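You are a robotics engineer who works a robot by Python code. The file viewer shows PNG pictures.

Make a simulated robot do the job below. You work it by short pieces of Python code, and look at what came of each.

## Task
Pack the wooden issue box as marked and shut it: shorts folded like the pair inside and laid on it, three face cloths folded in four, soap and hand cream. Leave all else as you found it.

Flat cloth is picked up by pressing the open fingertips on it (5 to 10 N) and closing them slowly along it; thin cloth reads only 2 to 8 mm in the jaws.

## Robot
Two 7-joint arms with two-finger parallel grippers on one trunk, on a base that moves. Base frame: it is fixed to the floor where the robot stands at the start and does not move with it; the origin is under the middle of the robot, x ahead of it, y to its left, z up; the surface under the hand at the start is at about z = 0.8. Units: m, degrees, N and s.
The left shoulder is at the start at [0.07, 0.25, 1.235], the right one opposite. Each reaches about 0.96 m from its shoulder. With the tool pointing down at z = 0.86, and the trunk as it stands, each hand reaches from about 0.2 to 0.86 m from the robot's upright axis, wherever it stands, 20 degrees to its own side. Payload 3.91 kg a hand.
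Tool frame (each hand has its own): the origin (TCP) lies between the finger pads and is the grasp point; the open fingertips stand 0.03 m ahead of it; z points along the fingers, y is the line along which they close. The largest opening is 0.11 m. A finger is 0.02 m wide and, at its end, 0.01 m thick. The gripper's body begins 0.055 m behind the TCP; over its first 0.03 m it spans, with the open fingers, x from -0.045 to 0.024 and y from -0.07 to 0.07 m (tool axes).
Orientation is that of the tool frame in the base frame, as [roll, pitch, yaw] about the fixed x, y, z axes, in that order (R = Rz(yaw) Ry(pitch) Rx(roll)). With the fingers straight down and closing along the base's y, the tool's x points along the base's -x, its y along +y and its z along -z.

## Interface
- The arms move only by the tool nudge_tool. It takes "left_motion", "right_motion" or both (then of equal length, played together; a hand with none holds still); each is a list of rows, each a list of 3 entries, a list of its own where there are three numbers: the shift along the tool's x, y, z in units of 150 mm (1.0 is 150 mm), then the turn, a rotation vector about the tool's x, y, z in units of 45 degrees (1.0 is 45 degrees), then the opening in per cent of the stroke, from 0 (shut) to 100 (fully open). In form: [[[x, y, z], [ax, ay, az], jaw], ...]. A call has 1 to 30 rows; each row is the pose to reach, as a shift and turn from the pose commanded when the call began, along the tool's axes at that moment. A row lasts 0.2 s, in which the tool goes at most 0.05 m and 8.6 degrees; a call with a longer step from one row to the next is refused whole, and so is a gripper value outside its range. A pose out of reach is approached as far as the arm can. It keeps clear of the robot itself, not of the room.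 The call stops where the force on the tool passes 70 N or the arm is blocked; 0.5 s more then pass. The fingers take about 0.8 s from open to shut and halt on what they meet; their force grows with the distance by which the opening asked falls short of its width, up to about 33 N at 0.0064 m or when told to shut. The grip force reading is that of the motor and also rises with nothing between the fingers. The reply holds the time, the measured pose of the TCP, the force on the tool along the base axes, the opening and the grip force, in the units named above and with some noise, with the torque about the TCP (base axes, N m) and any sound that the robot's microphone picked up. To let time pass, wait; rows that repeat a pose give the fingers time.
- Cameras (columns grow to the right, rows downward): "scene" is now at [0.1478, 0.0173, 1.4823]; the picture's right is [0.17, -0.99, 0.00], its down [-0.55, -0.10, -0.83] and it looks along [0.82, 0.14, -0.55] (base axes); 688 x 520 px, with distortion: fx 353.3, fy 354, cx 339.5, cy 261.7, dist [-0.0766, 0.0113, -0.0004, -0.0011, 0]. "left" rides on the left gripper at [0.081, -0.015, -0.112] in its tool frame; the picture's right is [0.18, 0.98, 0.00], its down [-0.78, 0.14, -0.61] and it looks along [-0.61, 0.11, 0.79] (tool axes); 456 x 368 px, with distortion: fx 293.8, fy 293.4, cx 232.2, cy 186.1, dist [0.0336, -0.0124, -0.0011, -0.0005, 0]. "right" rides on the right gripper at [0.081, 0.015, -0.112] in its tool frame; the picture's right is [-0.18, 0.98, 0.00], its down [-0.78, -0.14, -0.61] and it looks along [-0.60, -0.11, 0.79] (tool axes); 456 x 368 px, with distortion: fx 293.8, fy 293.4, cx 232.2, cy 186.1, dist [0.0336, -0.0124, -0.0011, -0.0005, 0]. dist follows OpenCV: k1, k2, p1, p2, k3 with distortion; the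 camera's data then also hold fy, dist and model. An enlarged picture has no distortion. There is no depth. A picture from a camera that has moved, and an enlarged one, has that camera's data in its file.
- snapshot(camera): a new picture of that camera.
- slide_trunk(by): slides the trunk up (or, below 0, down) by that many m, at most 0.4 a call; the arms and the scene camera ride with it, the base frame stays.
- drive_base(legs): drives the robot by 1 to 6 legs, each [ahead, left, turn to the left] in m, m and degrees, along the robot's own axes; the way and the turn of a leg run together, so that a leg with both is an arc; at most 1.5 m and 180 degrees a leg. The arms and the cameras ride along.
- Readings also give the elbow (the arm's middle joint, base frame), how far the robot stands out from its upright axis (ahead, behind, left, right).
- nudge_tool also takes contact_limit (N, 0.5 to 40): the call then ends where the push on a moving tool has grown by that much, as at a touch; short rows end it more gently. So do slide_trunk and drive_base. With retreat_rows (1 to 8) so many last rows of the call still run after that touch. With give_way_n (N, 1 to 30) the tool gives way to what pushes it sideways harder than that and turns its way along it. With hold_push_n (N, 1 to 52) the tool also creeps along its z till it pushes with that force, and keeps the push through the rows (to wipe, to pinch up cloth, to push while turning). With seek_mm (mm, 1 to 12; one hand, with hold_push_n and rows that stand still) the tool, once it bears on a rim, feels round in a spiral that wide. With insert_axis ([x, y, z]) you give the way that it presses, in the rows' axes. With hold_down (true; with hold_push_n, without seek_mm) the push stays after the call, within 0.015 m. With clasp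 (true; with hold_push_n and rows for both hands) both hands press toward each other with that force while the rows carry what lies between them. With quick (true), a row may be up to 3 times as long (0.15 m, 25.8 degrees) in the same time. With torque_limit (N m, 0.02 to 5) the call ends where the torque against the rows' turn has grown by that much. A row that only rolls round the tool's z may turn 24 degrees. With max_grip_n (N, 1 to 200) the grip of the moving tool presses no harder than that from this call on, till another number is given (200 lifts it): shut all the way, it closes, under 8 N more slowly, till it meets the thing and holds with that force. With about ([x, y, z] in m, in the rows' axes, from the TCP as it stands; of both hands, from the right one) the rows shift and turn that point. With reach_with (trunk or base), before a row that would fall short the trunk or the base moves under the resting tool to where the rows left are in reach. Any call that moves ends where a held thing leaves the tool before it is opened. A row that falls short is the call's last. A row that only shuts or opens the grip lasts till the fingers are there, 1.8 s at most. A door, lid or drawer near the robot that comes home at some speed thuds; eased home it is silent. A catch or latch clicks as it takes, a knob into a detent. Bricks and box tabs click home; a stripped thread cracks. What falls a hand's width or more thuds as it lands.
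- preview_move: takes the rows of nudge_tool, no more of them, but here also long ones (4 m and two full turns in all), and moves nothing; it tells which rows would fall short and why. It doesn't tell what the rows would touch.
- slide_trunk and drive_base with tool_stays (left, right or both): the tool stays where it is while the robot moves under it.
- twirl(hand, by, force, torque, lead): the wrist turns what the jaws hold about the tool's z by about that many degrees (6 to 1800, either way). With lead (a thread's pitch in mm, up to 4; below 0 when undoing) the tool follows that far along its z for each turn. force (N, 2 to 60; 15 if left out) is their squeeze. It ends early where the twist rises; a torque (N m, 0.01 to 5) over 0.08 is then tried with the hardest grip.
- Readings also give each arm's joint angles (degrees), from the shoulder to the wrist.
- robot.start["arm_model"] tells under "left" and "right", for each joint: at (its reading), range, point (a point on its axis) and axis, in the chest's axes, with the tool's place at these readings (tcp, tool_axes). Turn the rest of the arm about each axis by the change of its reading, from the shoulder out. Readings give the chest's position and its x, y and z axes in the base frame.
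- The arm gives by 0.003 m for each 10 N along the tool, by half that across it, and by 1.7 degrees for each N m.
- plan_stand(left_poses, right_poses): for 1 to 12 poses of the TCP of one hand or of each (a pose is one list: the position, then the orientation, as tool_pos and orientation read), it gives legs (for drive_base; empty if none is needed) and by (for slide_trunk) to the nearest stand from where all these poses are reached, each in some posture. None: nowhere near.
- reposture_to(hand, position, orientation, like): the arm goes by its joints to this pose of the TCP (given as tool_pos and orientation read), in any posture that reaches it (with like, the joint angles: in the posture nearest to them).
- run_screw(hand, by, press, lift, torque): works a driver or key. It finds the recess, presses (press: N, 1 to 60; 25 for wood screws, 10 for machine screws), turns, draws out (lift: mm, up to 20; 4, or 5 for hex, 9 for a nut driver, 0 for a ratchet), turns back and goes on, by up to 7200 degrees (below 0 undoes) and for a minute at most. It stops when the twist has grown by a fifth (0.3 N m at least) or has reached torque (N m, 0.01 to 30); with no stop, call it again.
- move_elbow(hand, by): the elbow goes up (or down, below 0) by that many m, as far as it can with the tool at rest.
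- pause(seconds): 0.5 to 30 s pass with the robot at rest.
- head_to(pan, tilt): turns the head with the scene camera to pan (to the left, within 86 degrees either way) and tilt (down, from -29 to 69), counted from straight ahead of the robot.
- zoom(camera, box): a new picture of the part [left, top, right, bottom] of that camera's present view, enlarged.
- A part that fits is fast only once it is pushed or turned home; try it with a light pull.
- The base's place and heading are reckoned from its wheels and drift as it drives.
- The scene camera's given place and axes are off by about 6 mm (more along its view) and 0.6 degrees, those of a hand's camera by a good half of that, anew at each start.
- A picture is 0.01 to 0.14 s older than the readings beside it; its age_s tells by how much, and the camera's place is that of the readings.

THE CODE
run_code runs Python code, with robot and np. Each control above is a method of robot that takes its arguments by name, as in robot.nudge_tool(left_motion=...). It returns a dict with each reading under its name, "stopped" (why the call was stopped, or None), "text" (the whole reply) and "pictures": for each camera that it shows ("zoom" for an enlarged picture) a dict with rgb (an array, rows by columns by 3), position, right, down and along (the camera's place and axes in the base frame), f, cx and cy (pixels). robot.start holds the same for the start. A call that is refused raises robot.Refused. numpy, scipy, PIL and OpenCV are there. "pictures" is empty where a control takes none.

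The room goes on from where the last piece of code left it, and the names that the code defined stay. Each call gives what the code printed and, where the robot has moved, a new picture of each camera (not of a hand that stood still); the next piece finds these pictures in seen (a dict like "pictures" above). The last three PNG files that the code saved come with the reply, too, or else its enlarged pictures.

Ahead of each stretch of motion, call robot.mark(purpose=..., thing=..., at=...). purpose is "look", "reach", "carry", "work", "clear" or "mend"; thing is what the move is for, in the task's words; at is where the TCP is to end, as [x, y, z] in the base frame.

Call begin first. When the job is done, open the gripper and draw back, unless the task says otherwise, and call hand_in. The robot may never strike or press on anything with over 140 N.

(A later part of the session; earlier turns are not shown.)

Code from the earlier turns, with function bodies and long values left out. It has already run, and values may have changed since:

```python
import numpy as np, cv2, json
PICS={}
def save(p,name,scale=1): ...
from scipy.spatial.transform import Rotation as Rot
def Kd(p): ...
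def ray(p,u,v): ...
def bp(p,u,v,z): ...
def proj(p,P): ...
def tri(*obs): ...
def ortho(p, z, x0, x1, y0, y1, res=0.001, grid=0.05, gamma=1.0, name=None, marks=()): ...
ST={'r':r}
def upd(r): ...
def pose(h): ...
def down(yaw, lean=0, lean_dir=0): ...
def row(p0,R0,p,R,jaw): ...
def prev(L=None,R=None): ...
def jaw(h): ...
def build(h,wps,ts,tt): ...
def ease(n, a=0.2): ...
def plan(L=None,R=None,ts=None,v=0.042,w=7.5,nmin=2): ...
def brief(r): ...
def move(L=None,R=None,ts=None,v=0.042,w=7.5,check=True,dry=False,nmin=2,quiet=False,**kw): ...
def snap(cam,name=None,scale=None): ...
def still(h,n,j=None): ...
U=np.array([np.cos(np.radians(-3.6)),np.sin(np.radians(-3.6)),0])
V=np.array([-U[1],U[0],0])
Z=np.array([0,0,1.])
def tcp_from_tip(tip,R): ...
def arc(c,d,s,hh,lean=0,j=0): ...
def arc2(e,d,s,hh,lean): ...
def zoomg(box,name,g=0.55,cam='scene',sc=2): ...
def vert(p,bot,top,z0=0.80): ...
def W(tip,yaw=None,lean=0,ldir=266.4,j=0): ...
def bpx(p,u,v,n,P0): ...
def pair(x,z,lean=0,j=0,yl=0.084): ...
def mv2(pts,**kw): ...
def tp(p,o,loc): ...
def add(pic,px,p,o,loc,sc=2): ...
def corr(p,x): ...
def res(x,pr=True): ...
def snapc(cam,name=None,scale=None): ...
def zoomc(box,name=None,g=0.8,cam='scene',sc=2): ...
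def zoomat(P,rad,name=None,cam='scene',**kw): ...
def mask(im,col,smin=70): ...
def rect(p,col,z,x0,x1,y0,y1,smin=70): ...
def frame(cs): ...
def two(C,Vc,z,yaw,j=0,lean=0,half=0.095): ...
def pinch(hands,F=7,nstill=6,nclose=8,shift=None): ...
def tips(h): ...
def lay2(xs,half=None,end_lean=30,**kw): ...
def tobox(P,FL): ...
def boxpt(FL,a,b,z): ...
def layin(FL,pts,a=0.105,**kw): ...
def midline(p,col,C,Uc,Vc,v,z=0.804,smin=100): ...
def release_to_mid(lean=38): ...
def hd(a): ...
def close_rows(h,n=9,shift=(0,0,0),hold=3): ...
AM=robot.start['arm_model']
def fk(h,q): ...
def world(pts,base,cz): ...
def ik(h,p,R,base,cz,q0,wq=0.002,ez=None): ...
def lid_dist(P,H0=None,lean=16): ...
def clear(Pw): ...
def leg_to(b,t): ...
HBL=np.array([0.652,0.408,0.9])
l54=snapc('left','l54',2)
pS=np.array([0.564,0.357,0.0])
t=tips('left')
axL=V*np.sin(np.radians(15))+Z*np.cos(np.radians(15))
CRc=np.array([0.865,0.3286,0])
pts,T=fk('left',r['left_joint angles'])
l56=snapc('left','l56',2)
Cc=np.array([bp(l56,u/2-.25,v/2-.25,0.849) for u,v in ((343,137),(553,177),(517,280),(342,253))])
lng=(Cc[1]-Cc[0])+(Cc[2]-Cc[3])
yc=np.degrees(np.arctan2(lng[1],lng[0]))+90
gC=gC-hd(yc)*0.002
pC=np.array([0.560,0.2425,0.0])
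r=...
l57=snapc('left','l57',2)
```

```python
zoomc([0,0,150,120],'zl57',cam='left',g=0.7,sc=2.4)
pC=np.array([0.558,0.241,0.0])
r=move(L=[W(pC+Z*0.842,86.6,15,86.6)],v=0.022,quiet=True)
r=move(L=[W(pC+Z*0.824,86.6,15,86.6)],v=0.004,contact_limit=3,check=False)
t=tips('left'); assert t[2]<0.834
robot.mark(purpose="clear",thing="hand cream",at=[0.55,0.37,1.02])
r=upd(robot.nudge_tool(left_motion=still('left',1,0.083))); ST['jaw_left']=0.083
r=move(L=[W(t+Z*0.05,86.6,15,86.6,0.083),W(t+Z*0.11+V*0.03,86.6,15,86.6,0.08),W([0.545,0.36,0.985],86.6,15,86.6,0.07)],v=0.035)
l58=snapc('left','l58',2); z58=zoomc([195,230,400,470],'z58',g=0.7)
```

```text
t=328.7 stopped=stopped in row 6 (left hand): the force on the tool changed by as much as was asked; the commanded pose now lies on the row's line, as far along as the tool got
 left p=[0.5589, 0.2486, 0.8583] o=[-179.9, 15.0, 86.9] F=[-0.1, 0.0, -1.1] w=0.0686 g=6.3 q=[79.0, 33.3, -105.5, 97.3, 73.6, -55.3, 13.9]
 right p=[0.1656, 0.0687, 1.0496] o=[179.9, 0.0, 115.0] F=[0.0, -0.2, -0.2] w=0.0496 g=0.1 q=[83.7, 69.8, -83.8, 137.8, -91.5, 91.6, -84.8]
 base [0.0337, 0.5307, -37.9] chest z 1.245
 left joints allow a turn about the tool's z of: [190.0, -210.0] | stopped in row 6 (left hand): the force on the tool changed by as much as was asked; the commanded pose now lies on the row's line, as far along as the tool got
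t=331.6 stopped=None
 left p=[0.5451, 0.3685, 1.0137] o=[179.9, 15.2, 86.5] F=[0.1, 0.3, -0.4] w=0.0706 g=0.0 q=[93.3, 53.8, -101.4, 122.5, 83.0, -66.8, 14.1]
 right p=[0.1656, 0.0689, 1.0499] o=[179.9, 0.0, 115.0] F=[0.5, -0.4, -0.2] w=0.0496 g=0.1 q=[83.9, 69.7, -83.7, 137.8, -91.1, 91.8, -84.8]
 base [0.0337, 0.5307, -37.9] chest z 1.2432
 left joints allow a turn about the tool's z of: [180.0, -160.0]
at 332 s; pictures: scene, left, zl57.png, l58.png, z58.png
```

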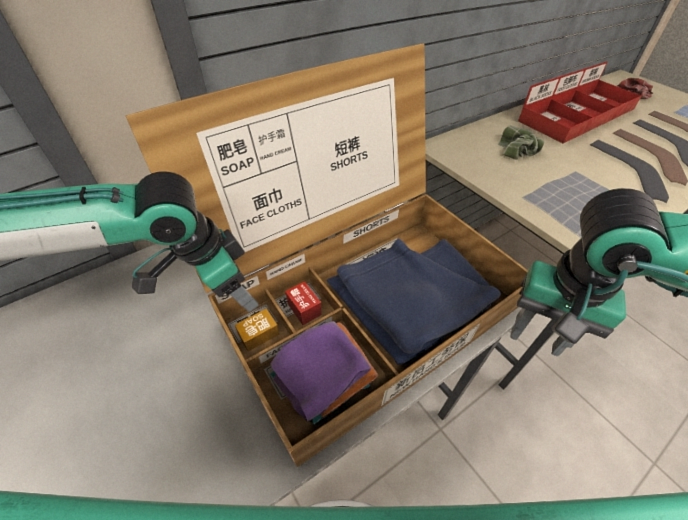

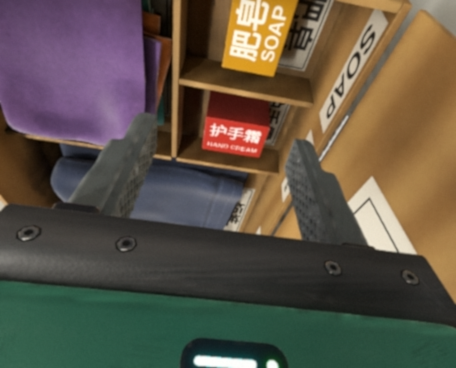

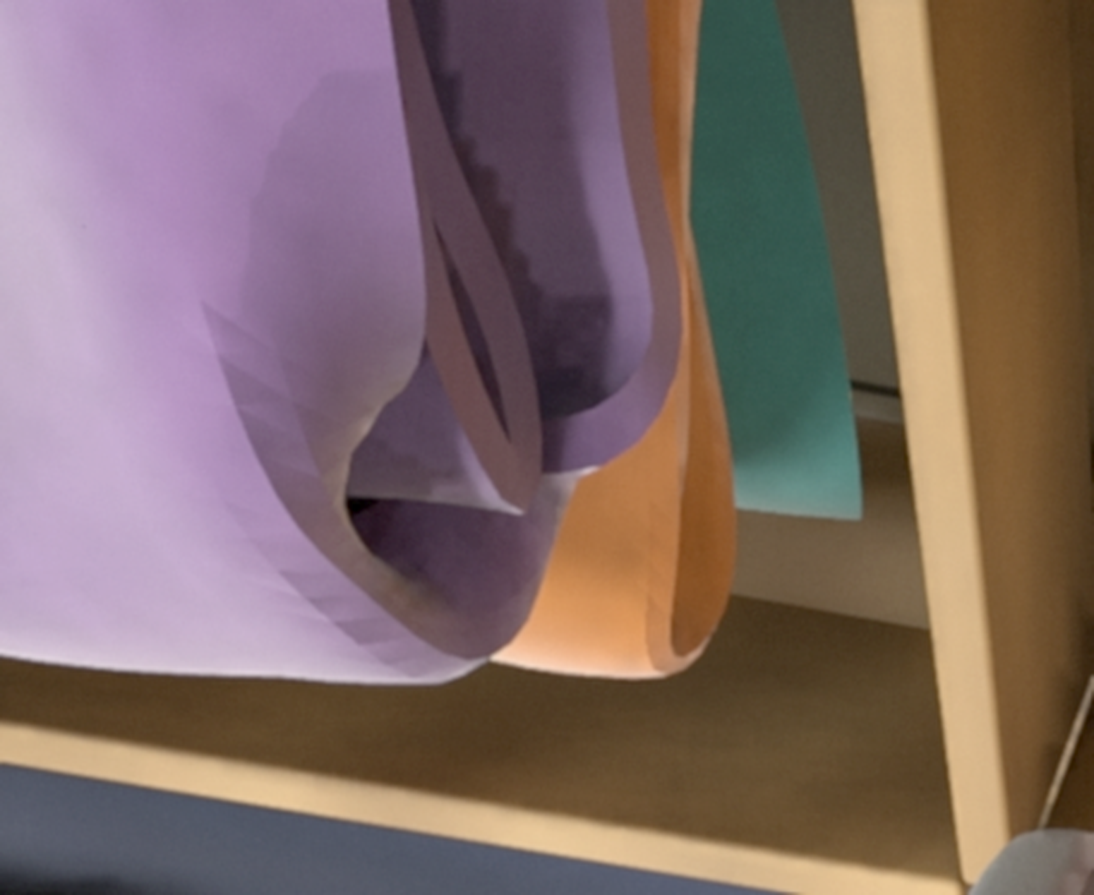

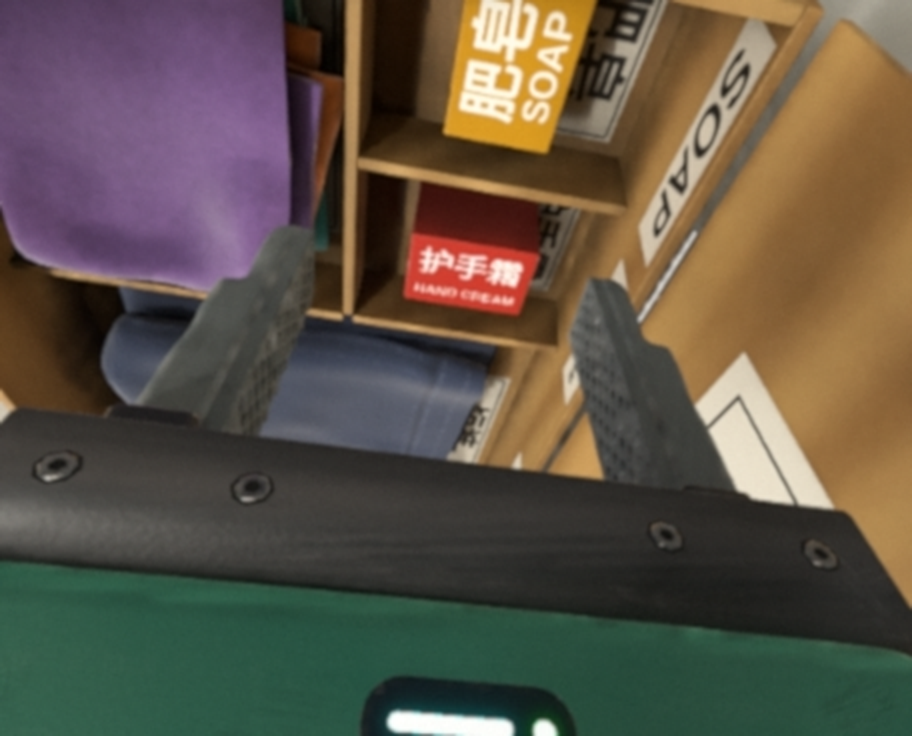

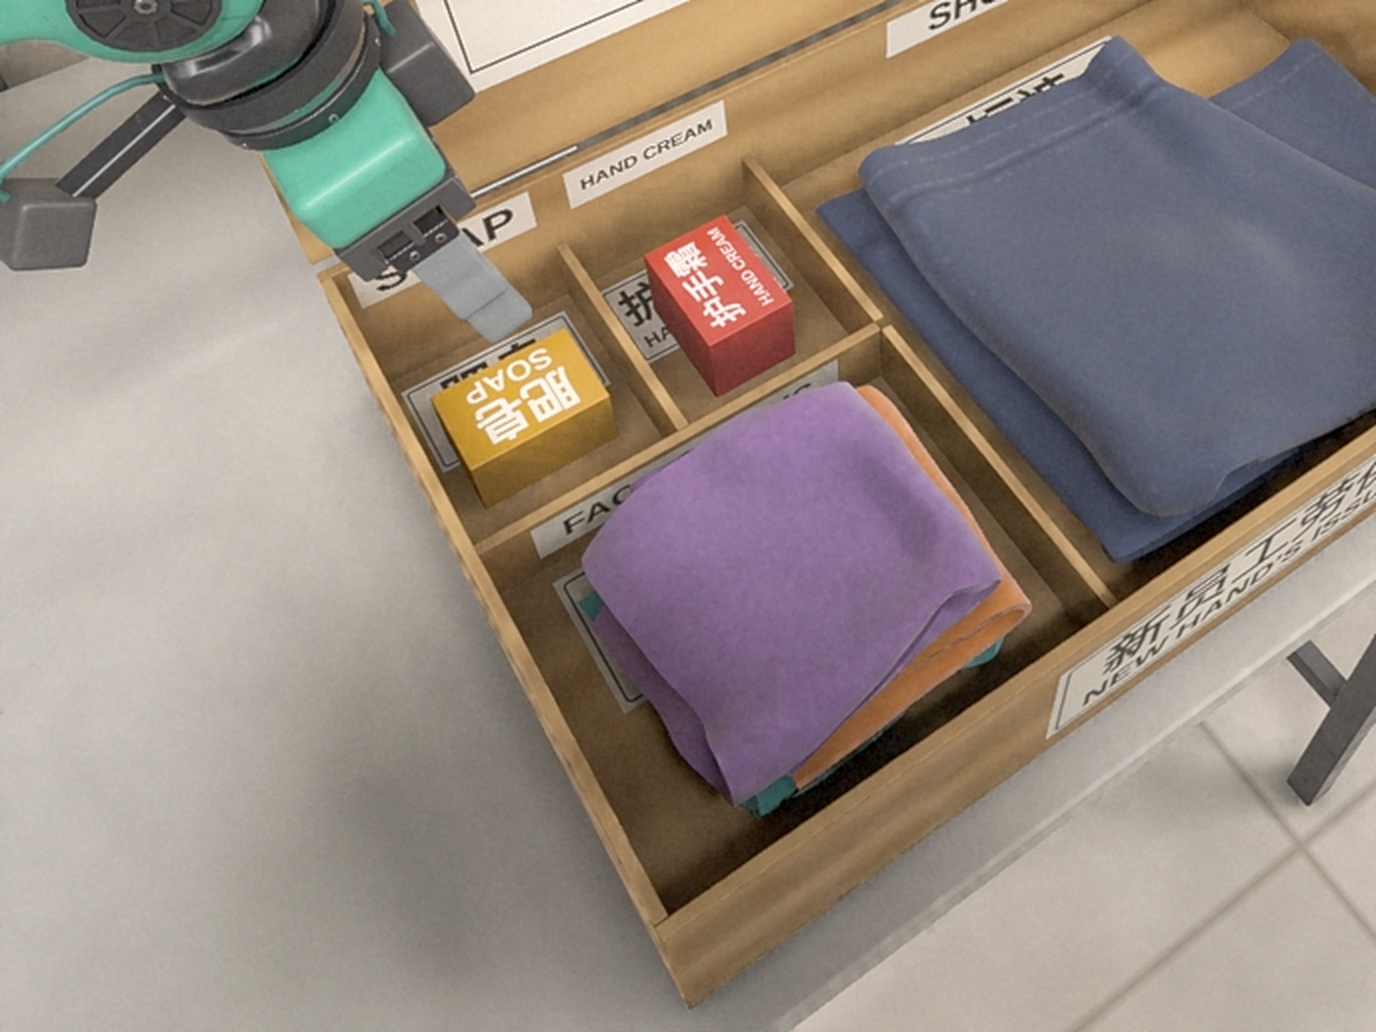

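```python
z58=PICS['z58']
print('purple far-left',tri((z58,583/2,563/2),(l54,204/2,39/2)),'orange FL',tri((PICS['z51b'],390/2,345/2),(l58,340/2,78/2)))
print('purple front right',tri((z58,999/2,582/2),(PICS['z51b'],1106/2,518/2)),)
s58=snapc('scene','s58'); zt=zoomc([100,90,180,150],'zt',g=0.8,sc=1.5)
l58=PICS['l58']; print('BL corner left cam',bp(l58,820/2,7/2,0.9),bp(l54,783/2,97/2,0.9))
o,rr=ray(s58,127.5,115); LT=o+rr*((HBL-o)@V)/(rr@V); print(LT,np.linalg.norm(LT-HBL),np.degrees(np.arctan2((LT-HBL)@U,LT[2]-0.9)))
o,rr=ray(s58,424.5,43.5); H2=HBL-V*0.608; RT=o+rr*((H2-o)@V)/(rr@V); print(RT,np.linalg.norm(RT-H2),np.degrees(np.arctan2((RT-H2)@U,RT[2]-0.9)))
UB=hd(-3.2); VB=hd(86.8)
HG=np.array([0.646,0.413,0.903])+UB*0.003
def lidpose(th,rad=0.315,d=0.02,phi=0,w=0.02,off=0.0):
    # the midpoint between the fingertips lies d inside the lid's left edge and off outside its mid-plane
    t=np.radians(th); e=-UB*np.cos(t)+Z*np.sin(t); n=UB*np.sin(t)+Z*np.cos(t); f=np.radians(phi)
    zt=-VB*np.cos(f)-n*np.sin(f); xt=-e; R=Rot.from_matrix(np.stack([xt,np.cross(zt,xt),zt],1))
    return (tcp_from_tip(HG+e*rad-VB*d+n*off,R),R,w)
q=np.array(ST['r']['left_joint angles']); bs=ST['r']['robot x, y, heading']
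for th,ph in ((104.5,0),(90,0),(70,0),(50,5),(30,15),(15,28),(3,38)):
    p,R,_=lidpose(th,phi=ph); q,Pw,e=ik('left',p,R,bs,1.244,q); print(th,'err %.3f'%e,q.round(0),Pw[3].round(2),Pw[5].round(2))
o=prev(L=[W([0.60,0.50,1.10],86.6,50,86.6,.05),lidpose(104.5,d=-0.04),lidpose(104.5)]+[lidpose(th,phi=ph) for th,ph in ((90,0),(70,0),(50,5),(30,15),(15,28),(3,38))]); print(o['text'])
```

```text
purple far-left (array([0.4672, 0.372 , 0.8376]), [0.0014224194436819194, 0.001422419443681979]) orange FL (array([0.4889, 0.3343, 0.8337]), [0.0009151655471832172, 0.0009151655471832053])
purple front right (array([0.2574, 0.3155, 1.106 ]), [0.00014261783708852563, 0.0001426178370884753])
BL corner left cam [0.6473 0.4114 0.9   ] [0.6479 0.4099 0.9   ]
[0.5917 0.4118 1.3037] 0.40820306035362014 -8.508049251643978
[ 0.7059 -0.2046  1.2466] 0.35866351086103376 14.912158899642582
104.5 err 0.000 [ 26.  55.  -7. 104. 122. -45. -35.] [0.54 0.87 1.05] [0.74 0.61 1.21]
90 err 0.000 [ 16.  58.  -1. 119. 115. -38. -39.] [0.51 0.91 1.05] [0.66 0.61 1.22]
70 err 0.000 [  1.  57.   6. 137. 100. -31. -45.] [0.47 0.94 1.03] [0.55 0.62 1.2 ]
50 err 0.016 [ -9.  50.   5. 144.  95. -35. -71.] [0.41 0.94 0.99] [0.49 0.62 1.15]
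30 err 0.034 [ -18.   36.    0.  144.   85.  -50. -100.] [0.33 0.92 0.93] [0.45 0.61 1.08]
15 err 0.037 [ -22.   13.    1.  144.   65.  -77. -117.] [0.2  0.84 0.88] [0.42 0.59 1.05]
3 err 0.030 [ -28.   -7.    1.  144.   41.  -88. -141.] [0.08 0.75 0.88] [0.37 0.57 1.03]
left hand would fall short: row 6, 7, 8, 9 (row 6: joint 4 at its end (1 is at the shoulder); short by 0.037 m and 7.0 degrees; the last pose is in reach with the trunk moved by 0.05 m; with reach_with the robot looks for a place from which the rows are in reach)
at 332 s; pictures: scene, zt.png
```

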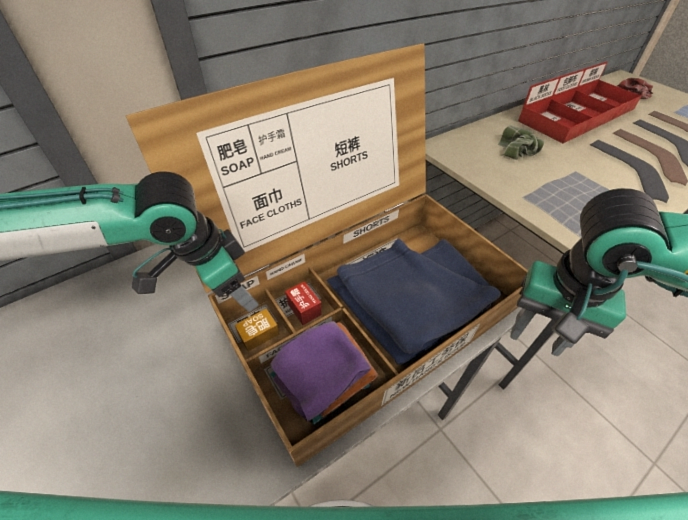

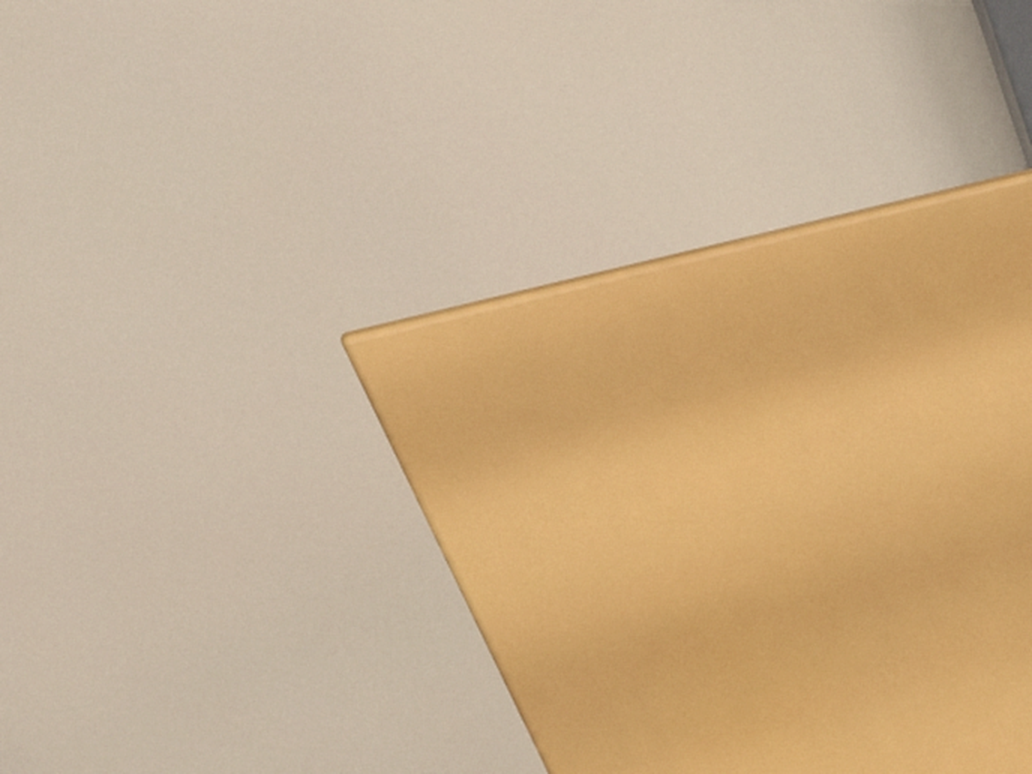

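```python
p=snapc('scene','s_now.png',1.5)
print({k:v for k,v in ST['r'].items() if k not in ('pictures','text')})
```

```text
{'stopped': None, 'clock': 331.6, 'left_tool_pos': [0.5451, 0.3685, 1.0137], 'left_orientation': [179.9, 15.2, 86.5], 'left_contact_force': [0.1, 0.3, -0.4], 'left_moment': [-0.09, 0.01, -0.02], 'left_grip_width': 0.0706, 'left_grasp_force': 0.0, 'left_joint angles': [93.3, 53.8, -101.4, 122.5, 83.0, -66.8, 14.1], 'left_elbow': [0.63, 0.7769, 1.2539], 'right_tool_pos': [0.1656, 0.0689, 1.0499], 'right_orientation': [179.9, 0.0, 115.0], 'right_contact_force': [0.5, -0.4, -0.2], 'right_moment': [0.06, 0.07, 0.02], 'right_grip_width': 0.0496, 'right_grasp_force': 0.1, 'right_joint angles': [83.9, 69.7, -83.7, 137.8, -91.1, 91.8, -84.8], 'right_elbow': [-0.1669, -0.0968, 1.229], "left joints allow a turn about the tool's z of": [180.0, -160.0], 'trunk travel left (down, up)': [-0.681, 0.259], 'robot x, y, heading': [0.0337, 0.5307, -37.9], 'stands out': [0.56, 0.29, 0.63, 0.69], 'chest position': [0.0348, 0.528, 1.2432], 'chest axes': [[0.7909, -0.6119, -0.0032], [0.6119, 0.7909, 0.0004], [0.0023, -0.0022, 1.0]], 'head pan, tilt': [0.0, 48.1]}
at 332 s; pictures: s_now.png.png
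```

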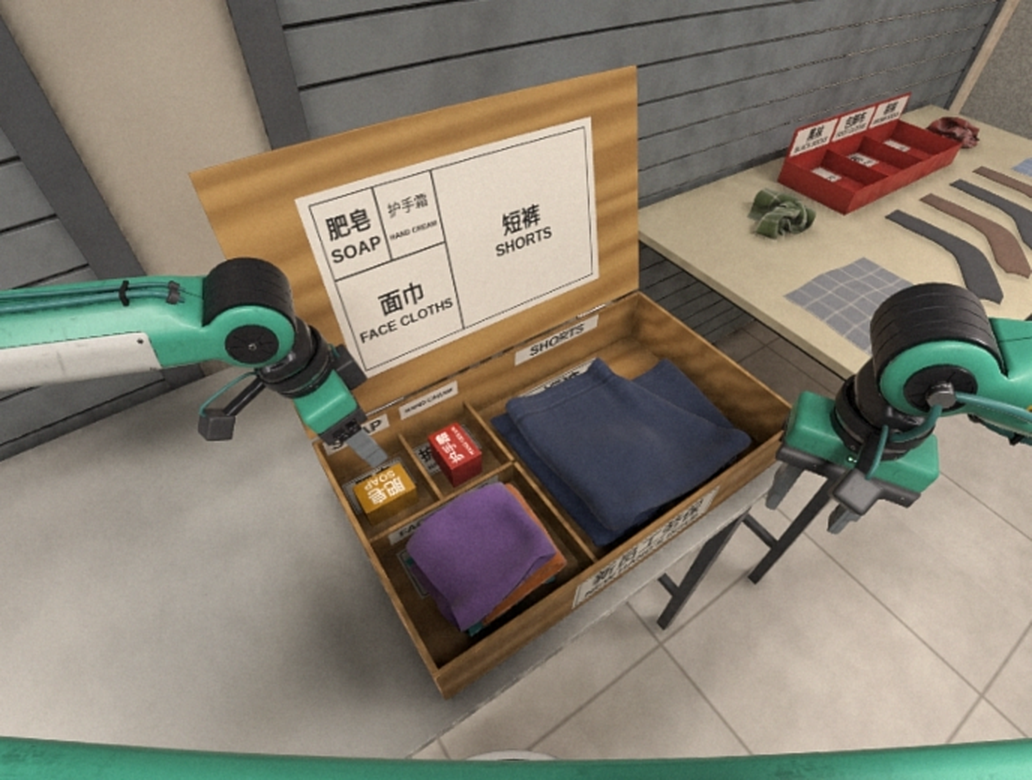

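```python
print(np.array(AM['left']['range']).round(0).tolist())
base=ST['r']['robot x, y, heading']; q0=np.array(ST['r']['left_joint angles'],float)
def phif(th,pm=38): 
    s=np.clip((60-th)/(60-8),0,1); return pm*s*s*(3-2*s)
for dz in (0.12,0.18,0.24):
    cz=1.243+dz; q=q0.copy(); print('dz',dz)
    for th,d in [(104.5,-0.05),(104.5,0.02),(90,0.02),(75,0.02),(60,0.02),(45,0.02),(30,0.02),(15,0.02),(4,0.015),(2,-0.04)]:
        p,R,w=lidpose(th,d=d,phi=phif(th))
        q,Pw,e=ik('left',p,R,base,cz,q,wq=0.004)
        print(th,d,q.round(0),'elbow',Pw[3].round(2),'wrist',Pw[5].round(2),'err %.4f'%e)
```

```text
[[-66.0, 170.0], [-23.0, 147.0], [-147.0, 147.0], [2.0, 144.0], [-164.0, 164.0], [-115.0, 115.0], [-172.0, 172.0]]
dz 0.12
104.5 -0.05 [  96.   81. -121.  100.   26.   43.   67.] elbow [0.54 0.95 1.36] wrist [0.74 0.68 1.21] err 0.0001
104.5 0.02 [  93.   73. -117.  100.   34.   37.   61.] elbow [0.58 0.9  1.36] wrist [0.74 0.61 1.21] err 0.0000
90 0.02 [  89.   80. -113.  115.   37.   28.   39.] elbow [0.55 0.94 1.36] wrist [0.66 0.61 1.22] err 0.0000
75 0.02 [  81.   83. -110.  127.   52.   22.    3.] elbow [0.54 0.96 1.35] wrist [0.58 0.62 1.21] err 0.0000
60 0.02 [  72.   82. -111.  136.   73.   24.  -43.] elbow [0.54 0.95 1.33] wrist [0.5  0.62 1.18] err 0.0001
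45 0.02 [  65.   78. -113.  138.   76.   22.  -69.] elbow [0.55 0.94 1.32] wrist [0.46 0.62 1.15] err 0.0000
30 0.02 [  79.   70. -133.  139.  108.   17. -116.] elbow [0.59 0.89 1.32] wrist [0.43 0.61 1.14] err 0.0001
15 0.02 [  84.   51. -147.  139.  140.   34. -154.] elbow [0.63 0.77 1.32] wrist [0.39 0.59 1.11] err 0.0000
4 0.015 [  74.   44. -147.  134.  140.   48. -165.] elbow [0.63 0.73 1.27] wrist [0.35 0.59 1.06] err 0.0000
2 -0.04 [  68.   55. -147.  134.  131.   44. -169.] elbow [0.61 0.81 1.26] wrist [0.35 0.64 1.05] err 0.0000
dz 0.18
104.5 -0.05 [  89.   77. -122.   96.   33.   47.   56.] elbow [0.56 0.93 1.41] wrist [0.74 0.68 1.21] err 0.0000
104.5 0.02 [  86.   70. -119.   95.   40.   41.   51.] elbow [0.59 0.88 1.41] wrist [0.74 0.61 1.21] err 0.0000
90 0.02 [  83.   76. -115.  110.   44.   33.   28.] elbow [0.57 0.92 1.4 ] wrist [0.66 0.61 1.22] err 0.0000
75 0.02 [  74.   79. -112.  122.   56.   29.   -6.] elbow [0.55 0.94 1.39] wrist [0.58 0.62 1.21] err 0.0000
60 0.02 [  64.   77. -111.  129.   69.   31.  -45.] elbow [0.55 0.93 1.37] wrist [0.5  0.62 1.18] err 0.0000
45 0.02 [  57.   73. -112.  131.   70.   27.  -69.] elbow [0.56 0.92 1.35] wrist [0.46 0.62 1.15] err 0.0000
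30 0.02 [  60.   68. -119.  132.   95.   16. -109.] elbow [0.58 0.89 1.33] wrist [0.43 0.61 1.14] err 0.0001
15 0.02 [  74.   49. -144.  130.  132.   34. -149.] elbow [0.63 0.76 1.34] wrist [0.39 0.59 1.11] err 0.0000
4 0.015 [  67.   41. -145.  125.  134.   47. -160.] elbow [0.62 0.72 1.29] wrist [0.35 0.59 1.06] err 0.0000
2 -0.04 [  63.   49. -147.  125.  125.   46. -160.] elbow [0.61 0.77 1.28] wrist [0.35 0.64 1.05] err 0.0000
dz 0.24
104.5 -0.05 [  80.   73. -122.   90.   39.   52.   48.] elbow [0.58 0.9  1.45] wrist [0.74 0.68 1.21] err 0.0000
104.5 0.02 [  79.   66. -119.   90.   44.   46.   45.] elbow [0.6  0.86 1.44] wrist [0.74 0.61 1.21] err 0.0000
90 0.02 [  75.   72. -115.  105.   48.   39.   20.] elbow [0.58 0.9  1.44] wrist [0.66 0.61 1.22] err 0.0000
75 0.02 [  66.   74. -111.  116.   56.   35.  -11.] elbow [0.57 0.92 1.43] wrist [0.58 0.62 1.21] err 0.0000
60 0.02 [  56.   72. -110.  122.   66.   36.  -45.] elbow [0.56 0.91 1.4 ] wrist [0.5  0.62 1.18] err 0.0000
45 0.02 [  49.   68. -110.  122.   65.   32.  -67.] elbow [0.56 0.9  1.37] wrist [0.46 0.62 1.15] err 0.0000
30 0.02 [  43.   65. -106.  123.   78.   15.  -97.] elbow [0.56 0.89 1.34] wrist [0.43 0.61 1.14] err 0.0000
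15 0.02 [  62.   49. -135.  121.  125.   30. -148.] elbow [0.61 0.77 1.34] wrist [0.39 0.59 1.11] err 0.0000
4 0.015 [  56.   42. -137.  115.  129.   42. -158.] elbow [0.59 0.74 1.3 ] wrist [0.35 0.59 1.06] err 0.0000
2 -0.04 [  53.   47. -140.  115.  120.   43. -156.] elbow [0.59 0.78 1.3 ] wrist [0.35 0.64 1.05] err 0.0000
at 332 s; pictures: none, as the robot has not moved
```

```python
pg,Rg,_=lidpose(104.5,d=-0.045,w=0.05)
robot.mark(purpose="reach",thing="lid of the wooden issue box",at=[float(x) for x in pg])
r=upd(robot.slide_trunk(by=0.22)); brief(r)
def lp(th,a=0.018,phi=0,w=0.016,rad=0.315,dn=0.0,t2=0.0035):
    # pose from the lower finger's inner tip corner: a inside the lid's left edge, its inner face on the lid's lower corner
    t=np.radians(th); e=-UB*np.cos(t)+Z*np.sin(t); n=UB*np.sin(t)+Z*np.cos(t); f=np.radians(phi)
    zt=-VB*np.cos(f)-n*np.sin(f); xt=-e; yup=-VB*np.sin(f)+n*np.cos(f)
    R=Rot.from_matrix(np.stack([xt,np.cross(zt,xt),zt],1))
    Pl=HG+e*rad-VB*a+n*(-t2-max(a,0)*np.tan(f)+dn)
    return (tcp_from_tip(Pl+yup*w/2,R),R,w)
wp=[lidpose(104.5,d=-0.045,w=0.05),lidpose(104.5,d=0.02,w=0.05)]+[lp(th,phi=phif(th),w=0.016+0.016*phif(th)/38) for th in (100,92,84,76,68,60,52,44,36,28,20,12,5)]+[lp(2,a=-0.04,phi=38,w=0.035)]
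o=prev(L=wp); print(o['text'])
```

```text
t=334.8 stopped=None
 left p=[0.5451, 0.368, 1.2326] o=[180.0, 15.1, 86.5] F=[-0.1, 0.1, -0.3] w=0.0706 g=0.0 q=[92.7, 53.7, -101.3, 122.5, 82.5, -66.7, 14.2]
 right p=[0.1666, 0.0683, 1.2695] o=[179.9, 0.0, 115.0] F=[0.1, -0.5, -0.5] w=0.0496 g=0.0 q=[83.3, 69.7, -83.6, 137.8, -91.7, 91.7, -84.9]
 base [0.0337, 0.5307, -37.9] chest z 1.4658
every row is in reach
at 335 s; pictures: scene, right, left
```

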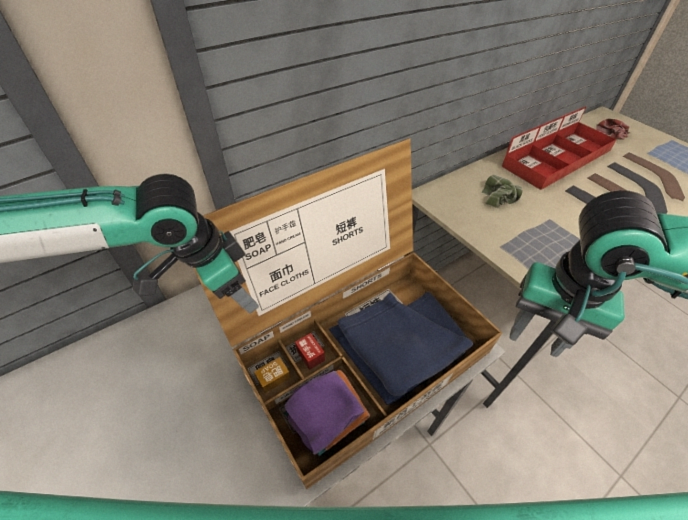

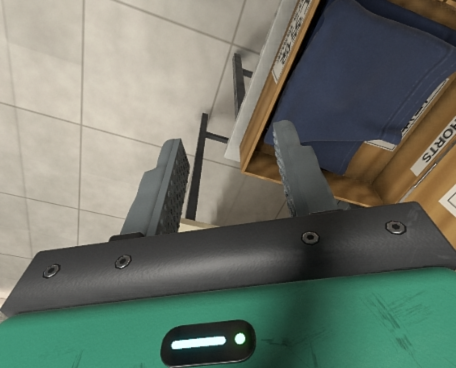

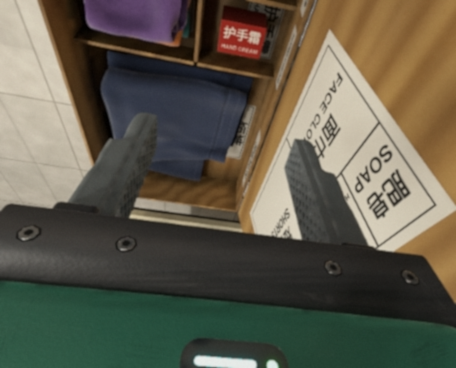

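```python
p=zoomc([220,250,510,490],'final_contents',0.8)
```

```text
at 335 s; pictures: final_contents.png
```

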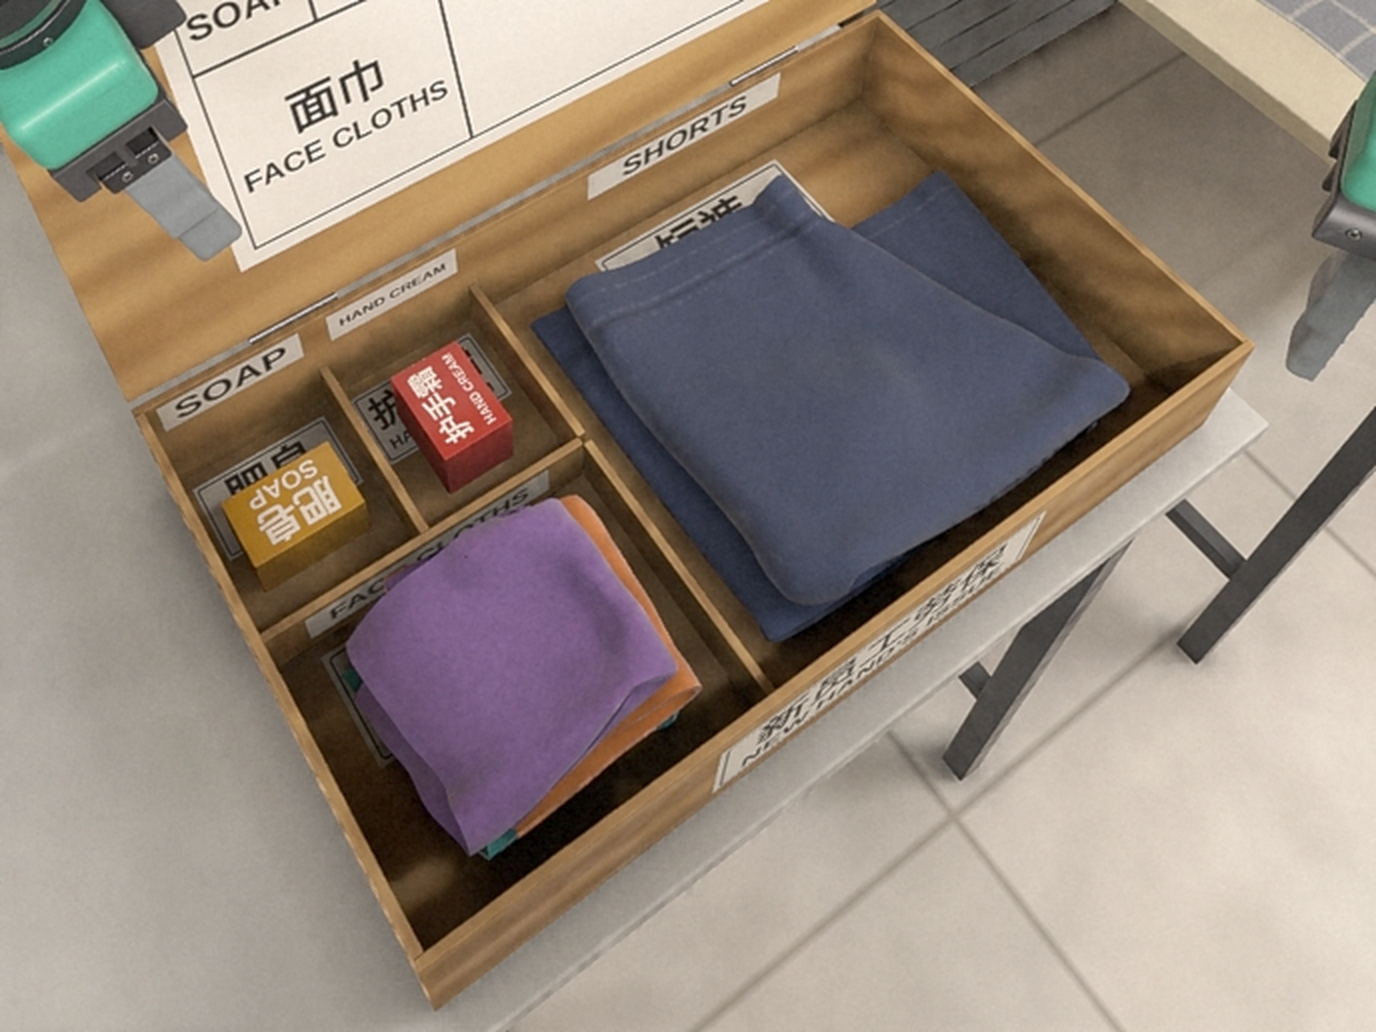

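```python
from scipy.spatial.transform import Slerp
p0,R0=pose('left'); pg,Rg,_=lidpose(104.5,d=-0.04,w=0.05)
sl=Slerp([0,1],Rot.concatenate([R0,Rg]))
via=(np.array([0.615,0.462,1.225]),sl(0.6),0.058)
robot.mark(purpose="reach",thing="lid of the wooden issue box",at=[float(x) for x in pg])
r=move(L=[via,(pg,Rg,0.05)])
pl=snapc('left','lid_pre',2)
print(pg, r['left_elbow'])
```

```text
t=338.1 stopped=None
 left p=[0.7309, 0.4796, 1.2084] o=[-89.3, 75.5, 177.7] F=[-0.8, 0.9, -0.8] w=0.0515 g=0.0 q=[7.7, 62.5, -20.7, 92.7, 162.0, -44.1, -89.4]
 right p=[0.1659, 0.0695, 1.2702] o=[179.9, 0.1, 115.0] F=[0.4, 0.1, -0.2] w=0.0496 g=0.1 q=[84.1, 69.8, -84.4, 137.8, -91.6, 91.4, -84.9]
 base [0.0337, 0.5308, -37.9] chest z 1.4658
 left joints allow a turn about the tool's z of: [110.0, -260.0]
[0.7316 0.4783 1.208 ] [0.49, 0.9371, 1.2791]
at 338 s; pictures: scene, left, lid_pre.png
```

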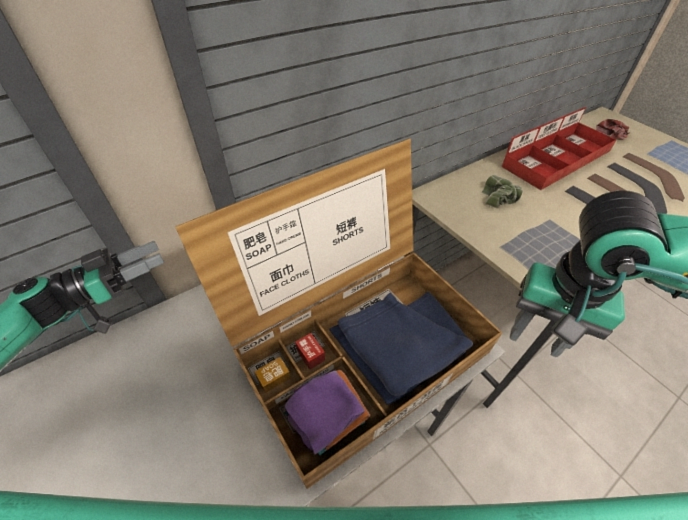

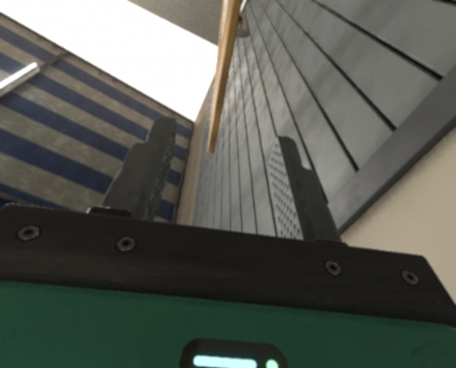

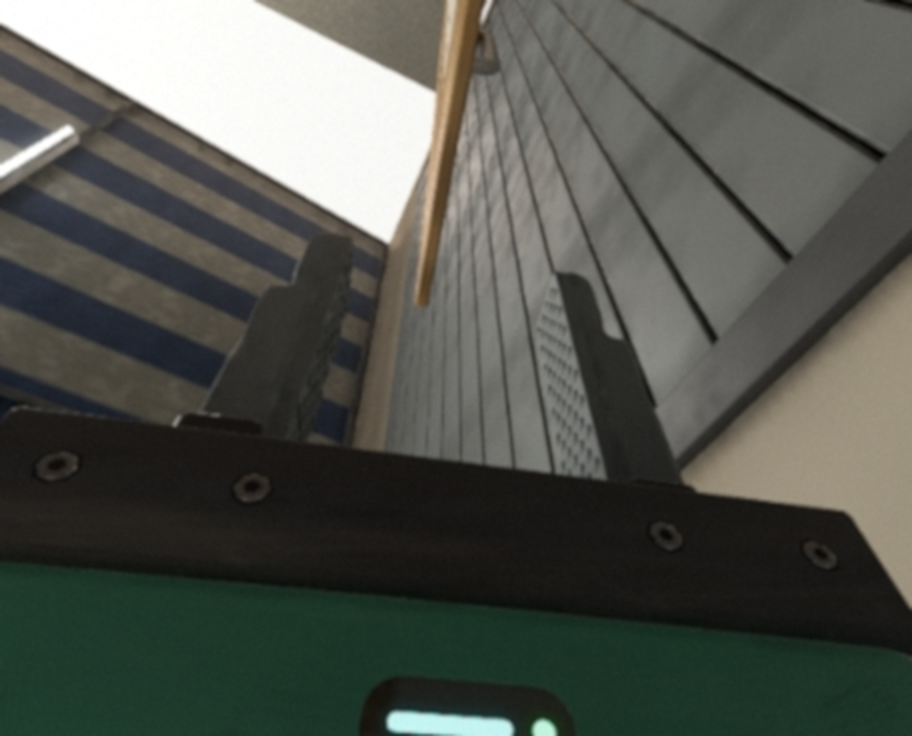

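```python
def lidpt(th,rad,d=0,off=0):
    t=np.radians(th); e=-UB*np.cos(t)+Z*np.sin(t); n=UB*np.sin(t)+Z*np.cos(t); return HG+e*rad-VB*d+n*off
for rad in (0.357,0.30,0.25,0.22):
    print(rad,[np.round(np.array(proj(pl,lidpt(104.5,rad,0,o)))*2,0).tolist() for o in (-0.0035,0.0035)])
# tool-frame coordinates of the lid's corner, for a plane at the assumed left face
pt,Rt=pose('left')
for (u,v) in [(416,304),(430,304),(447,0),(481,0),(432,150),(452,150)]:
    d=ray(pl,u/2,v/2); d=d[1] if isinstance(d,tuple) else d
    o=np.array(pl['position']); s=((HG-o)@VB)/(d@VB); P=o+s*d
    t=np.radians(104.5); e=-UB*np.cos(t)+Z*np.sin(t); n=UB*np.sin(t)+Z*np.cos(t)
    print((u,v),P.round(4),'rad %.4f off %.4f'%((P-HG)@e,(P-HG)@n))
wp=[lidpose(104.5,d=0.02,w=0.05)]+[lp(th,phi=phif(th),w=0.016+0.016*phif(th)/38) for th in (100,92,84,76,68,60,52,44,36,28,20,12,5)]+[lp(2,a=-0.04,phi=38,w=0.035)]
o=prev(L=wp); print(o['text'], {k:v for k,v in o.items() if k not in('text','pictures')})
```

```text
0.357 [[[424.0, 327.0]], [[442.0, 330.0]]]
0.3 [[[449.0, 178.0]], [[471.0, 182.0]]]
0.25 [[[481.0, -11.0]], [[507.0, -5.0]]]
0.22 [[[507.0, -167.0]], [[537.0, -160.0]]]
(416, 304) [0.7285 0.4084 1.2415] rad 0.3476 off -0.0077
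(430, 304) [0.7331 0.4081 1.2394] rad 0.3467 off -0.0027
(447, 0) [0.7011 0.4099 1.1518] rad 0.2540 off -0.0118
(481, 0) [0.7092 0.4095 1.1481] rad 0.2523 off -0.0030
(432, 150) [0.7124 0.4093 1.1887] rad 0.2925 off -0.0101
(452, 150) [0.7179 0.409  1.1862] rad 0.2914 off -0.0041
every row is in reach {'stopped': None, 'every row is in reach': ''}
at 338 s; pictures: scene
```

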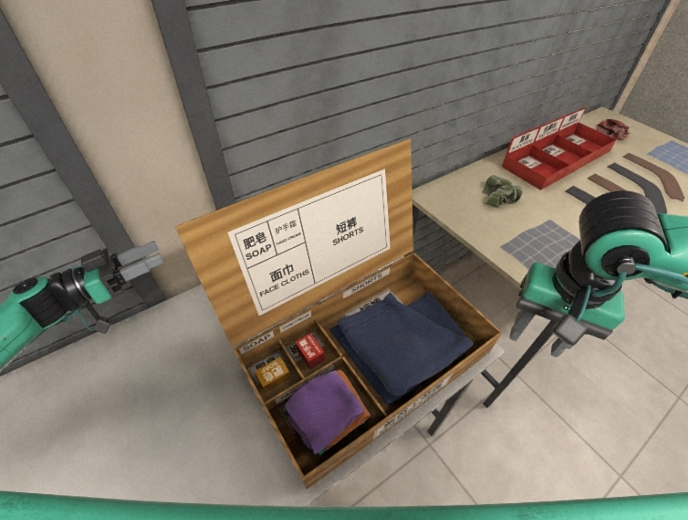

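```python
z=zoomc([110,205,230,296],'lid_corner',0.8,sc=1.5)
pt,Rt=pose('left')
for sx in (-0.01,0.01):
    for sy in (-0.0257,0.0257):
        print(sx,sy,(proj(z,pt+Rt.apply([sx,sy,0.03]))*1.5).round(0))
print('corner pred',(proj(z,lidpt(104.5,0.357,0,-0.0095))*1.5).round(0))
```

```text
-0.01 -0.0257 [[446. 410.]]
-0.01 0.0257 [[413. 324.]]
0.01 -0.0257 [[484. 480.]]
0.01 0.0257 [[450. 392.]]
corner pred [[557. 198.]]
at 338 s; pictures: lid_corner.png
```

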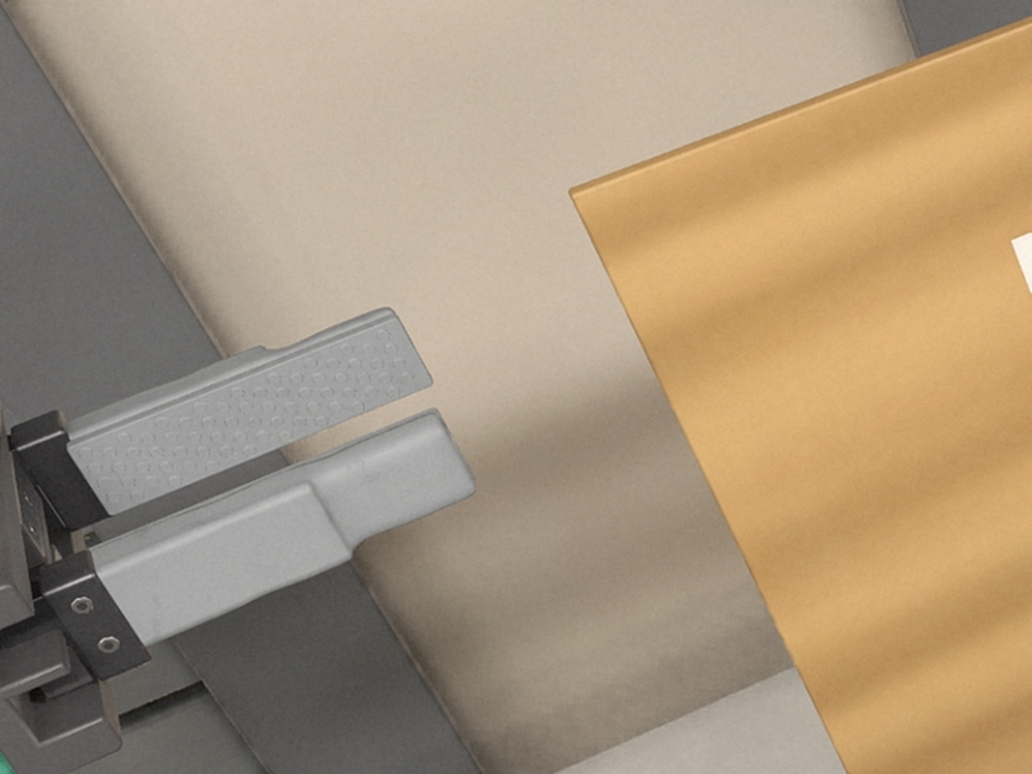

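```python
X,res=tri((z,(572+17)/1.5,(195+7)/1.5),(pl,416/2,304/2)); print(X.round(4),res)
t=np.radians(104.5); e=-UB*np.cos(t)+Z*np.sin(t); n=UB*np.sin(t)+Z*np.cos(t)
print('rad',(X-HG)@e,'off',(X-HG)@n,'V',(X-HG)@VB)
base=ST['r']['robot x, y, heading']; q=np.array(ST['r']['left_joint angles'],float); cz=ST['r']['chest position'][2]
for th,d in [(104.5,0.02),(97,0.02),(90,0.02),(82,0.02),(75,0.02),(67,0.02),(60,0.02),(52,0.02),(45,0.02),(37,0.02),(30,0.02),(22,0.02),(15,0.02),(4,0.015),(2,-0.04)]:
    p,R,w=lidpose(th,d=d,phi=phif(th))
    q,Pw,e_=ik('left',p,R,base,cz,q,wq=0.004)
    print(th,d,q.round(0),'elbow',Pw[3].round(2),'wrist',Pw[5].round(2),'err %.4f'%e_)
```

```text
[0.7295 0.402  1.2457] [0.00043622623659782847, 0.00043622623659771896]
rad 0.352018327049414 off -0.007399858185031511 V -0.0062908614784510045
104.5 0.02 [ 17.  57. -29.  92. 156. -39. -85.] elbow [0.51 0.9  1.26] wrist [0.74 0.61 1.21] err 0.0000
97 0.02 [ 11.  58. -24. 100. 155. -35. -92.] elbow [0.49 0.92 1.26] wrist [0.7  0.61 1.22] err 0.0000
90 0.02 [  4.  59. -21. 107. 153. -31. -98.] elbow [0.48 0.93 1.26] wrist [0.66 0.61 1.22] err 0.0000
82 0.02 [  -3.   58.  -17.  113.  150.  -27. -105.] elbow [0.45 0.95 1.25] wrist [0.62 0.61 1.21] err 0.0000
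75 0.02 [  -9.   56.  -15.  118.  146.  -24. -112.] elbow [0.43 0.96 1.24] wrist [0.58 0.62 1.21] err 0.0000
67 0.02 [ -15.   53.  -13.  122.  141.  -23. -120.] elbow [0.4  0.96 1.23] wrist [0.54 0.62 1.19] err 0.0000
60 0.02 [ -19.   49.  -13.  124.  136.  -22. -128.] elbow [0.37 0.97 1.21] wrist [0.5  0.62 1.18] err 0.0000
52 0.02 [ -23.   47.  -15.  125.  131.  -23. -136.] elbow [0.35 0.97 1.2 ] wrist [0.47 0.62 1.16] err 0.0000
45 0.02 [ -23.   48.  -18.  125.  125.  -23. -140.] elbow [0.35 0.97 1.21] wrist [0.46 0.62 1.15] err 0.0000
37 0.02 [ -19.   53.  -27.  125.  114.  -21. -138.] elbow [0.38 0.97 1.22] wrist [0.44 0.62 1.14] err 0.0000
30 0.02 [ -15.   54.  -34.  125.   93.  -20. -125.] elbow [0.4  0.97 1.23] wrist [0.43 0.61 1.14] err 0.0000
22 0.02 [ -17.   48.  -33.  125.   68.  -28. -113.] elbow [0.37 0.96 1.2 ] wrist [0.41 0.59 1.13] err 0.0000
15 0.02 [ -19.   43.  -33.  124.   53.  -33. -111.] elbow [0.34 0.95 1.18] wrist [0.39 0.59 1.11] err 0.0000
4 0.015 [ -23.   37.  -34.  118.   40.  -28. -117.] elbow [0.3  0.94 1.16] wrist [0.35 0.59 1.06] err 0.0000
2 -0.04 [ -28.   45.  -34.  118.   42.  -19. -119.] elbow [0.31 0.98 1.2 ] wrist [0.35 0.64 1.05] err 0.0000
at 338 s; pictures: none, as the robot has not moved
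```

```python
HG=HG-VB*0.005-UB*0.0015
pg,Rg,_=lidpose(103.8,rad=0.318,d=0.022,w=0.03)
robot.mark(purpose="reach",thing="lid of the wooden issue box",at=[float(x) for x in pg])
r=move(L=[(pg,Rg,0.026)],v=0.025)
wp=[lidpose(th,rad=0.318,d=0.022,w=w) for th,w in ((101,0.02),(97,0.018),(93,0.018),(89,0.018))]
robot.mark(purpose="work",thing="lid of the wooden issue box (shut it)",at=[float(x) for x in wp[-1][0]])
r=move(L=wp,v=0.02,contact_limit=9)
print(r['text'][:600])
pl=snapc('left','lid_in',2)
```

```text
t=339.4 stopped=None
 left p=[0.7235, 0.4117, 1.2121] o=[-90.2, 76.4, 176.7] F=[-0.4, 0.7, -1.4] w=0.0364 g=0.0 q=[13.9, 53.0, -20.6, 93.4, 145.0, -40.4, -77.6]
 right p=[0.1659, 0.0693, 1.2702] o=[179.9, 0.1, 115.0] F=[0.3, 0.2, -0.1] w=0.0496 g=0.0 q=[84.2, 69.8, -84.3, 137.8, -91.4, 91.5, -84.8]
 base [0.0337, 0.5307, -37.9] chest z 1.4647
 left joints allow a turn about the tool's z of: [110.0, -260.0]
t=343.3 stopped=None
 left p=[0.6426, 0.417, 1.2212] o=[92.5, 89.0, -0.6] F=[0.6, 0.5, -0.9] w=0.019 g=0.3 q=[0.1, 50.5, -10.2, 108.6, 133.6, -34.9, -83.7]
 right p=[0.1659, 0.0691, 1.2702] o=[179.9, 0.0, 115.0] F=[-0.1, 0.2, 0.0] w=0.0496 g=0.1 q=[84.1, 69.8, -84.3, 137.8, -91.4, 91.4, -84.9]
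 base [0.0337, 0.5307, -37.9] chest z 1.4652
 left joints allow a turn about the tool's z of: [100.0, -280.0]
clock: 343.3
left_tool_pos: [0.6426, 0.417, 1.2212]
left_orientation: [92.5, 89.0, -0.6]
left_contact_force: [0.6, 0.5, -0.9]
left_moment: [-0.15, 0.09, 0.1]
left_grip_width: 0.019
left_grasp_force: 0.3
left_joint angles: [0.1, 50.5, -10.2, 108.6, 133.6, -34.9, -83.7]
left_elbow: [0.444, 0.916, 1.2079]
right_tool_pos: [0.1659, 0.0691, 1.2702]
right_orientation: [179.9, 0.0, 115.0]
right_contact_force: [-0.1, 0.2, 0.0]
right_moment: [-0.02, 0.0, 0.01]
right_grip_width: 0.0496
right_grasp_force: 0.1
right_joint angles: [84.1, 69.8, -84.3, 137.8, -91.4, 91.4, -84.9]
right_elbow: [-0.1679, -0.0969
at 343 s; pictures: scene, left, lid_in.png
```

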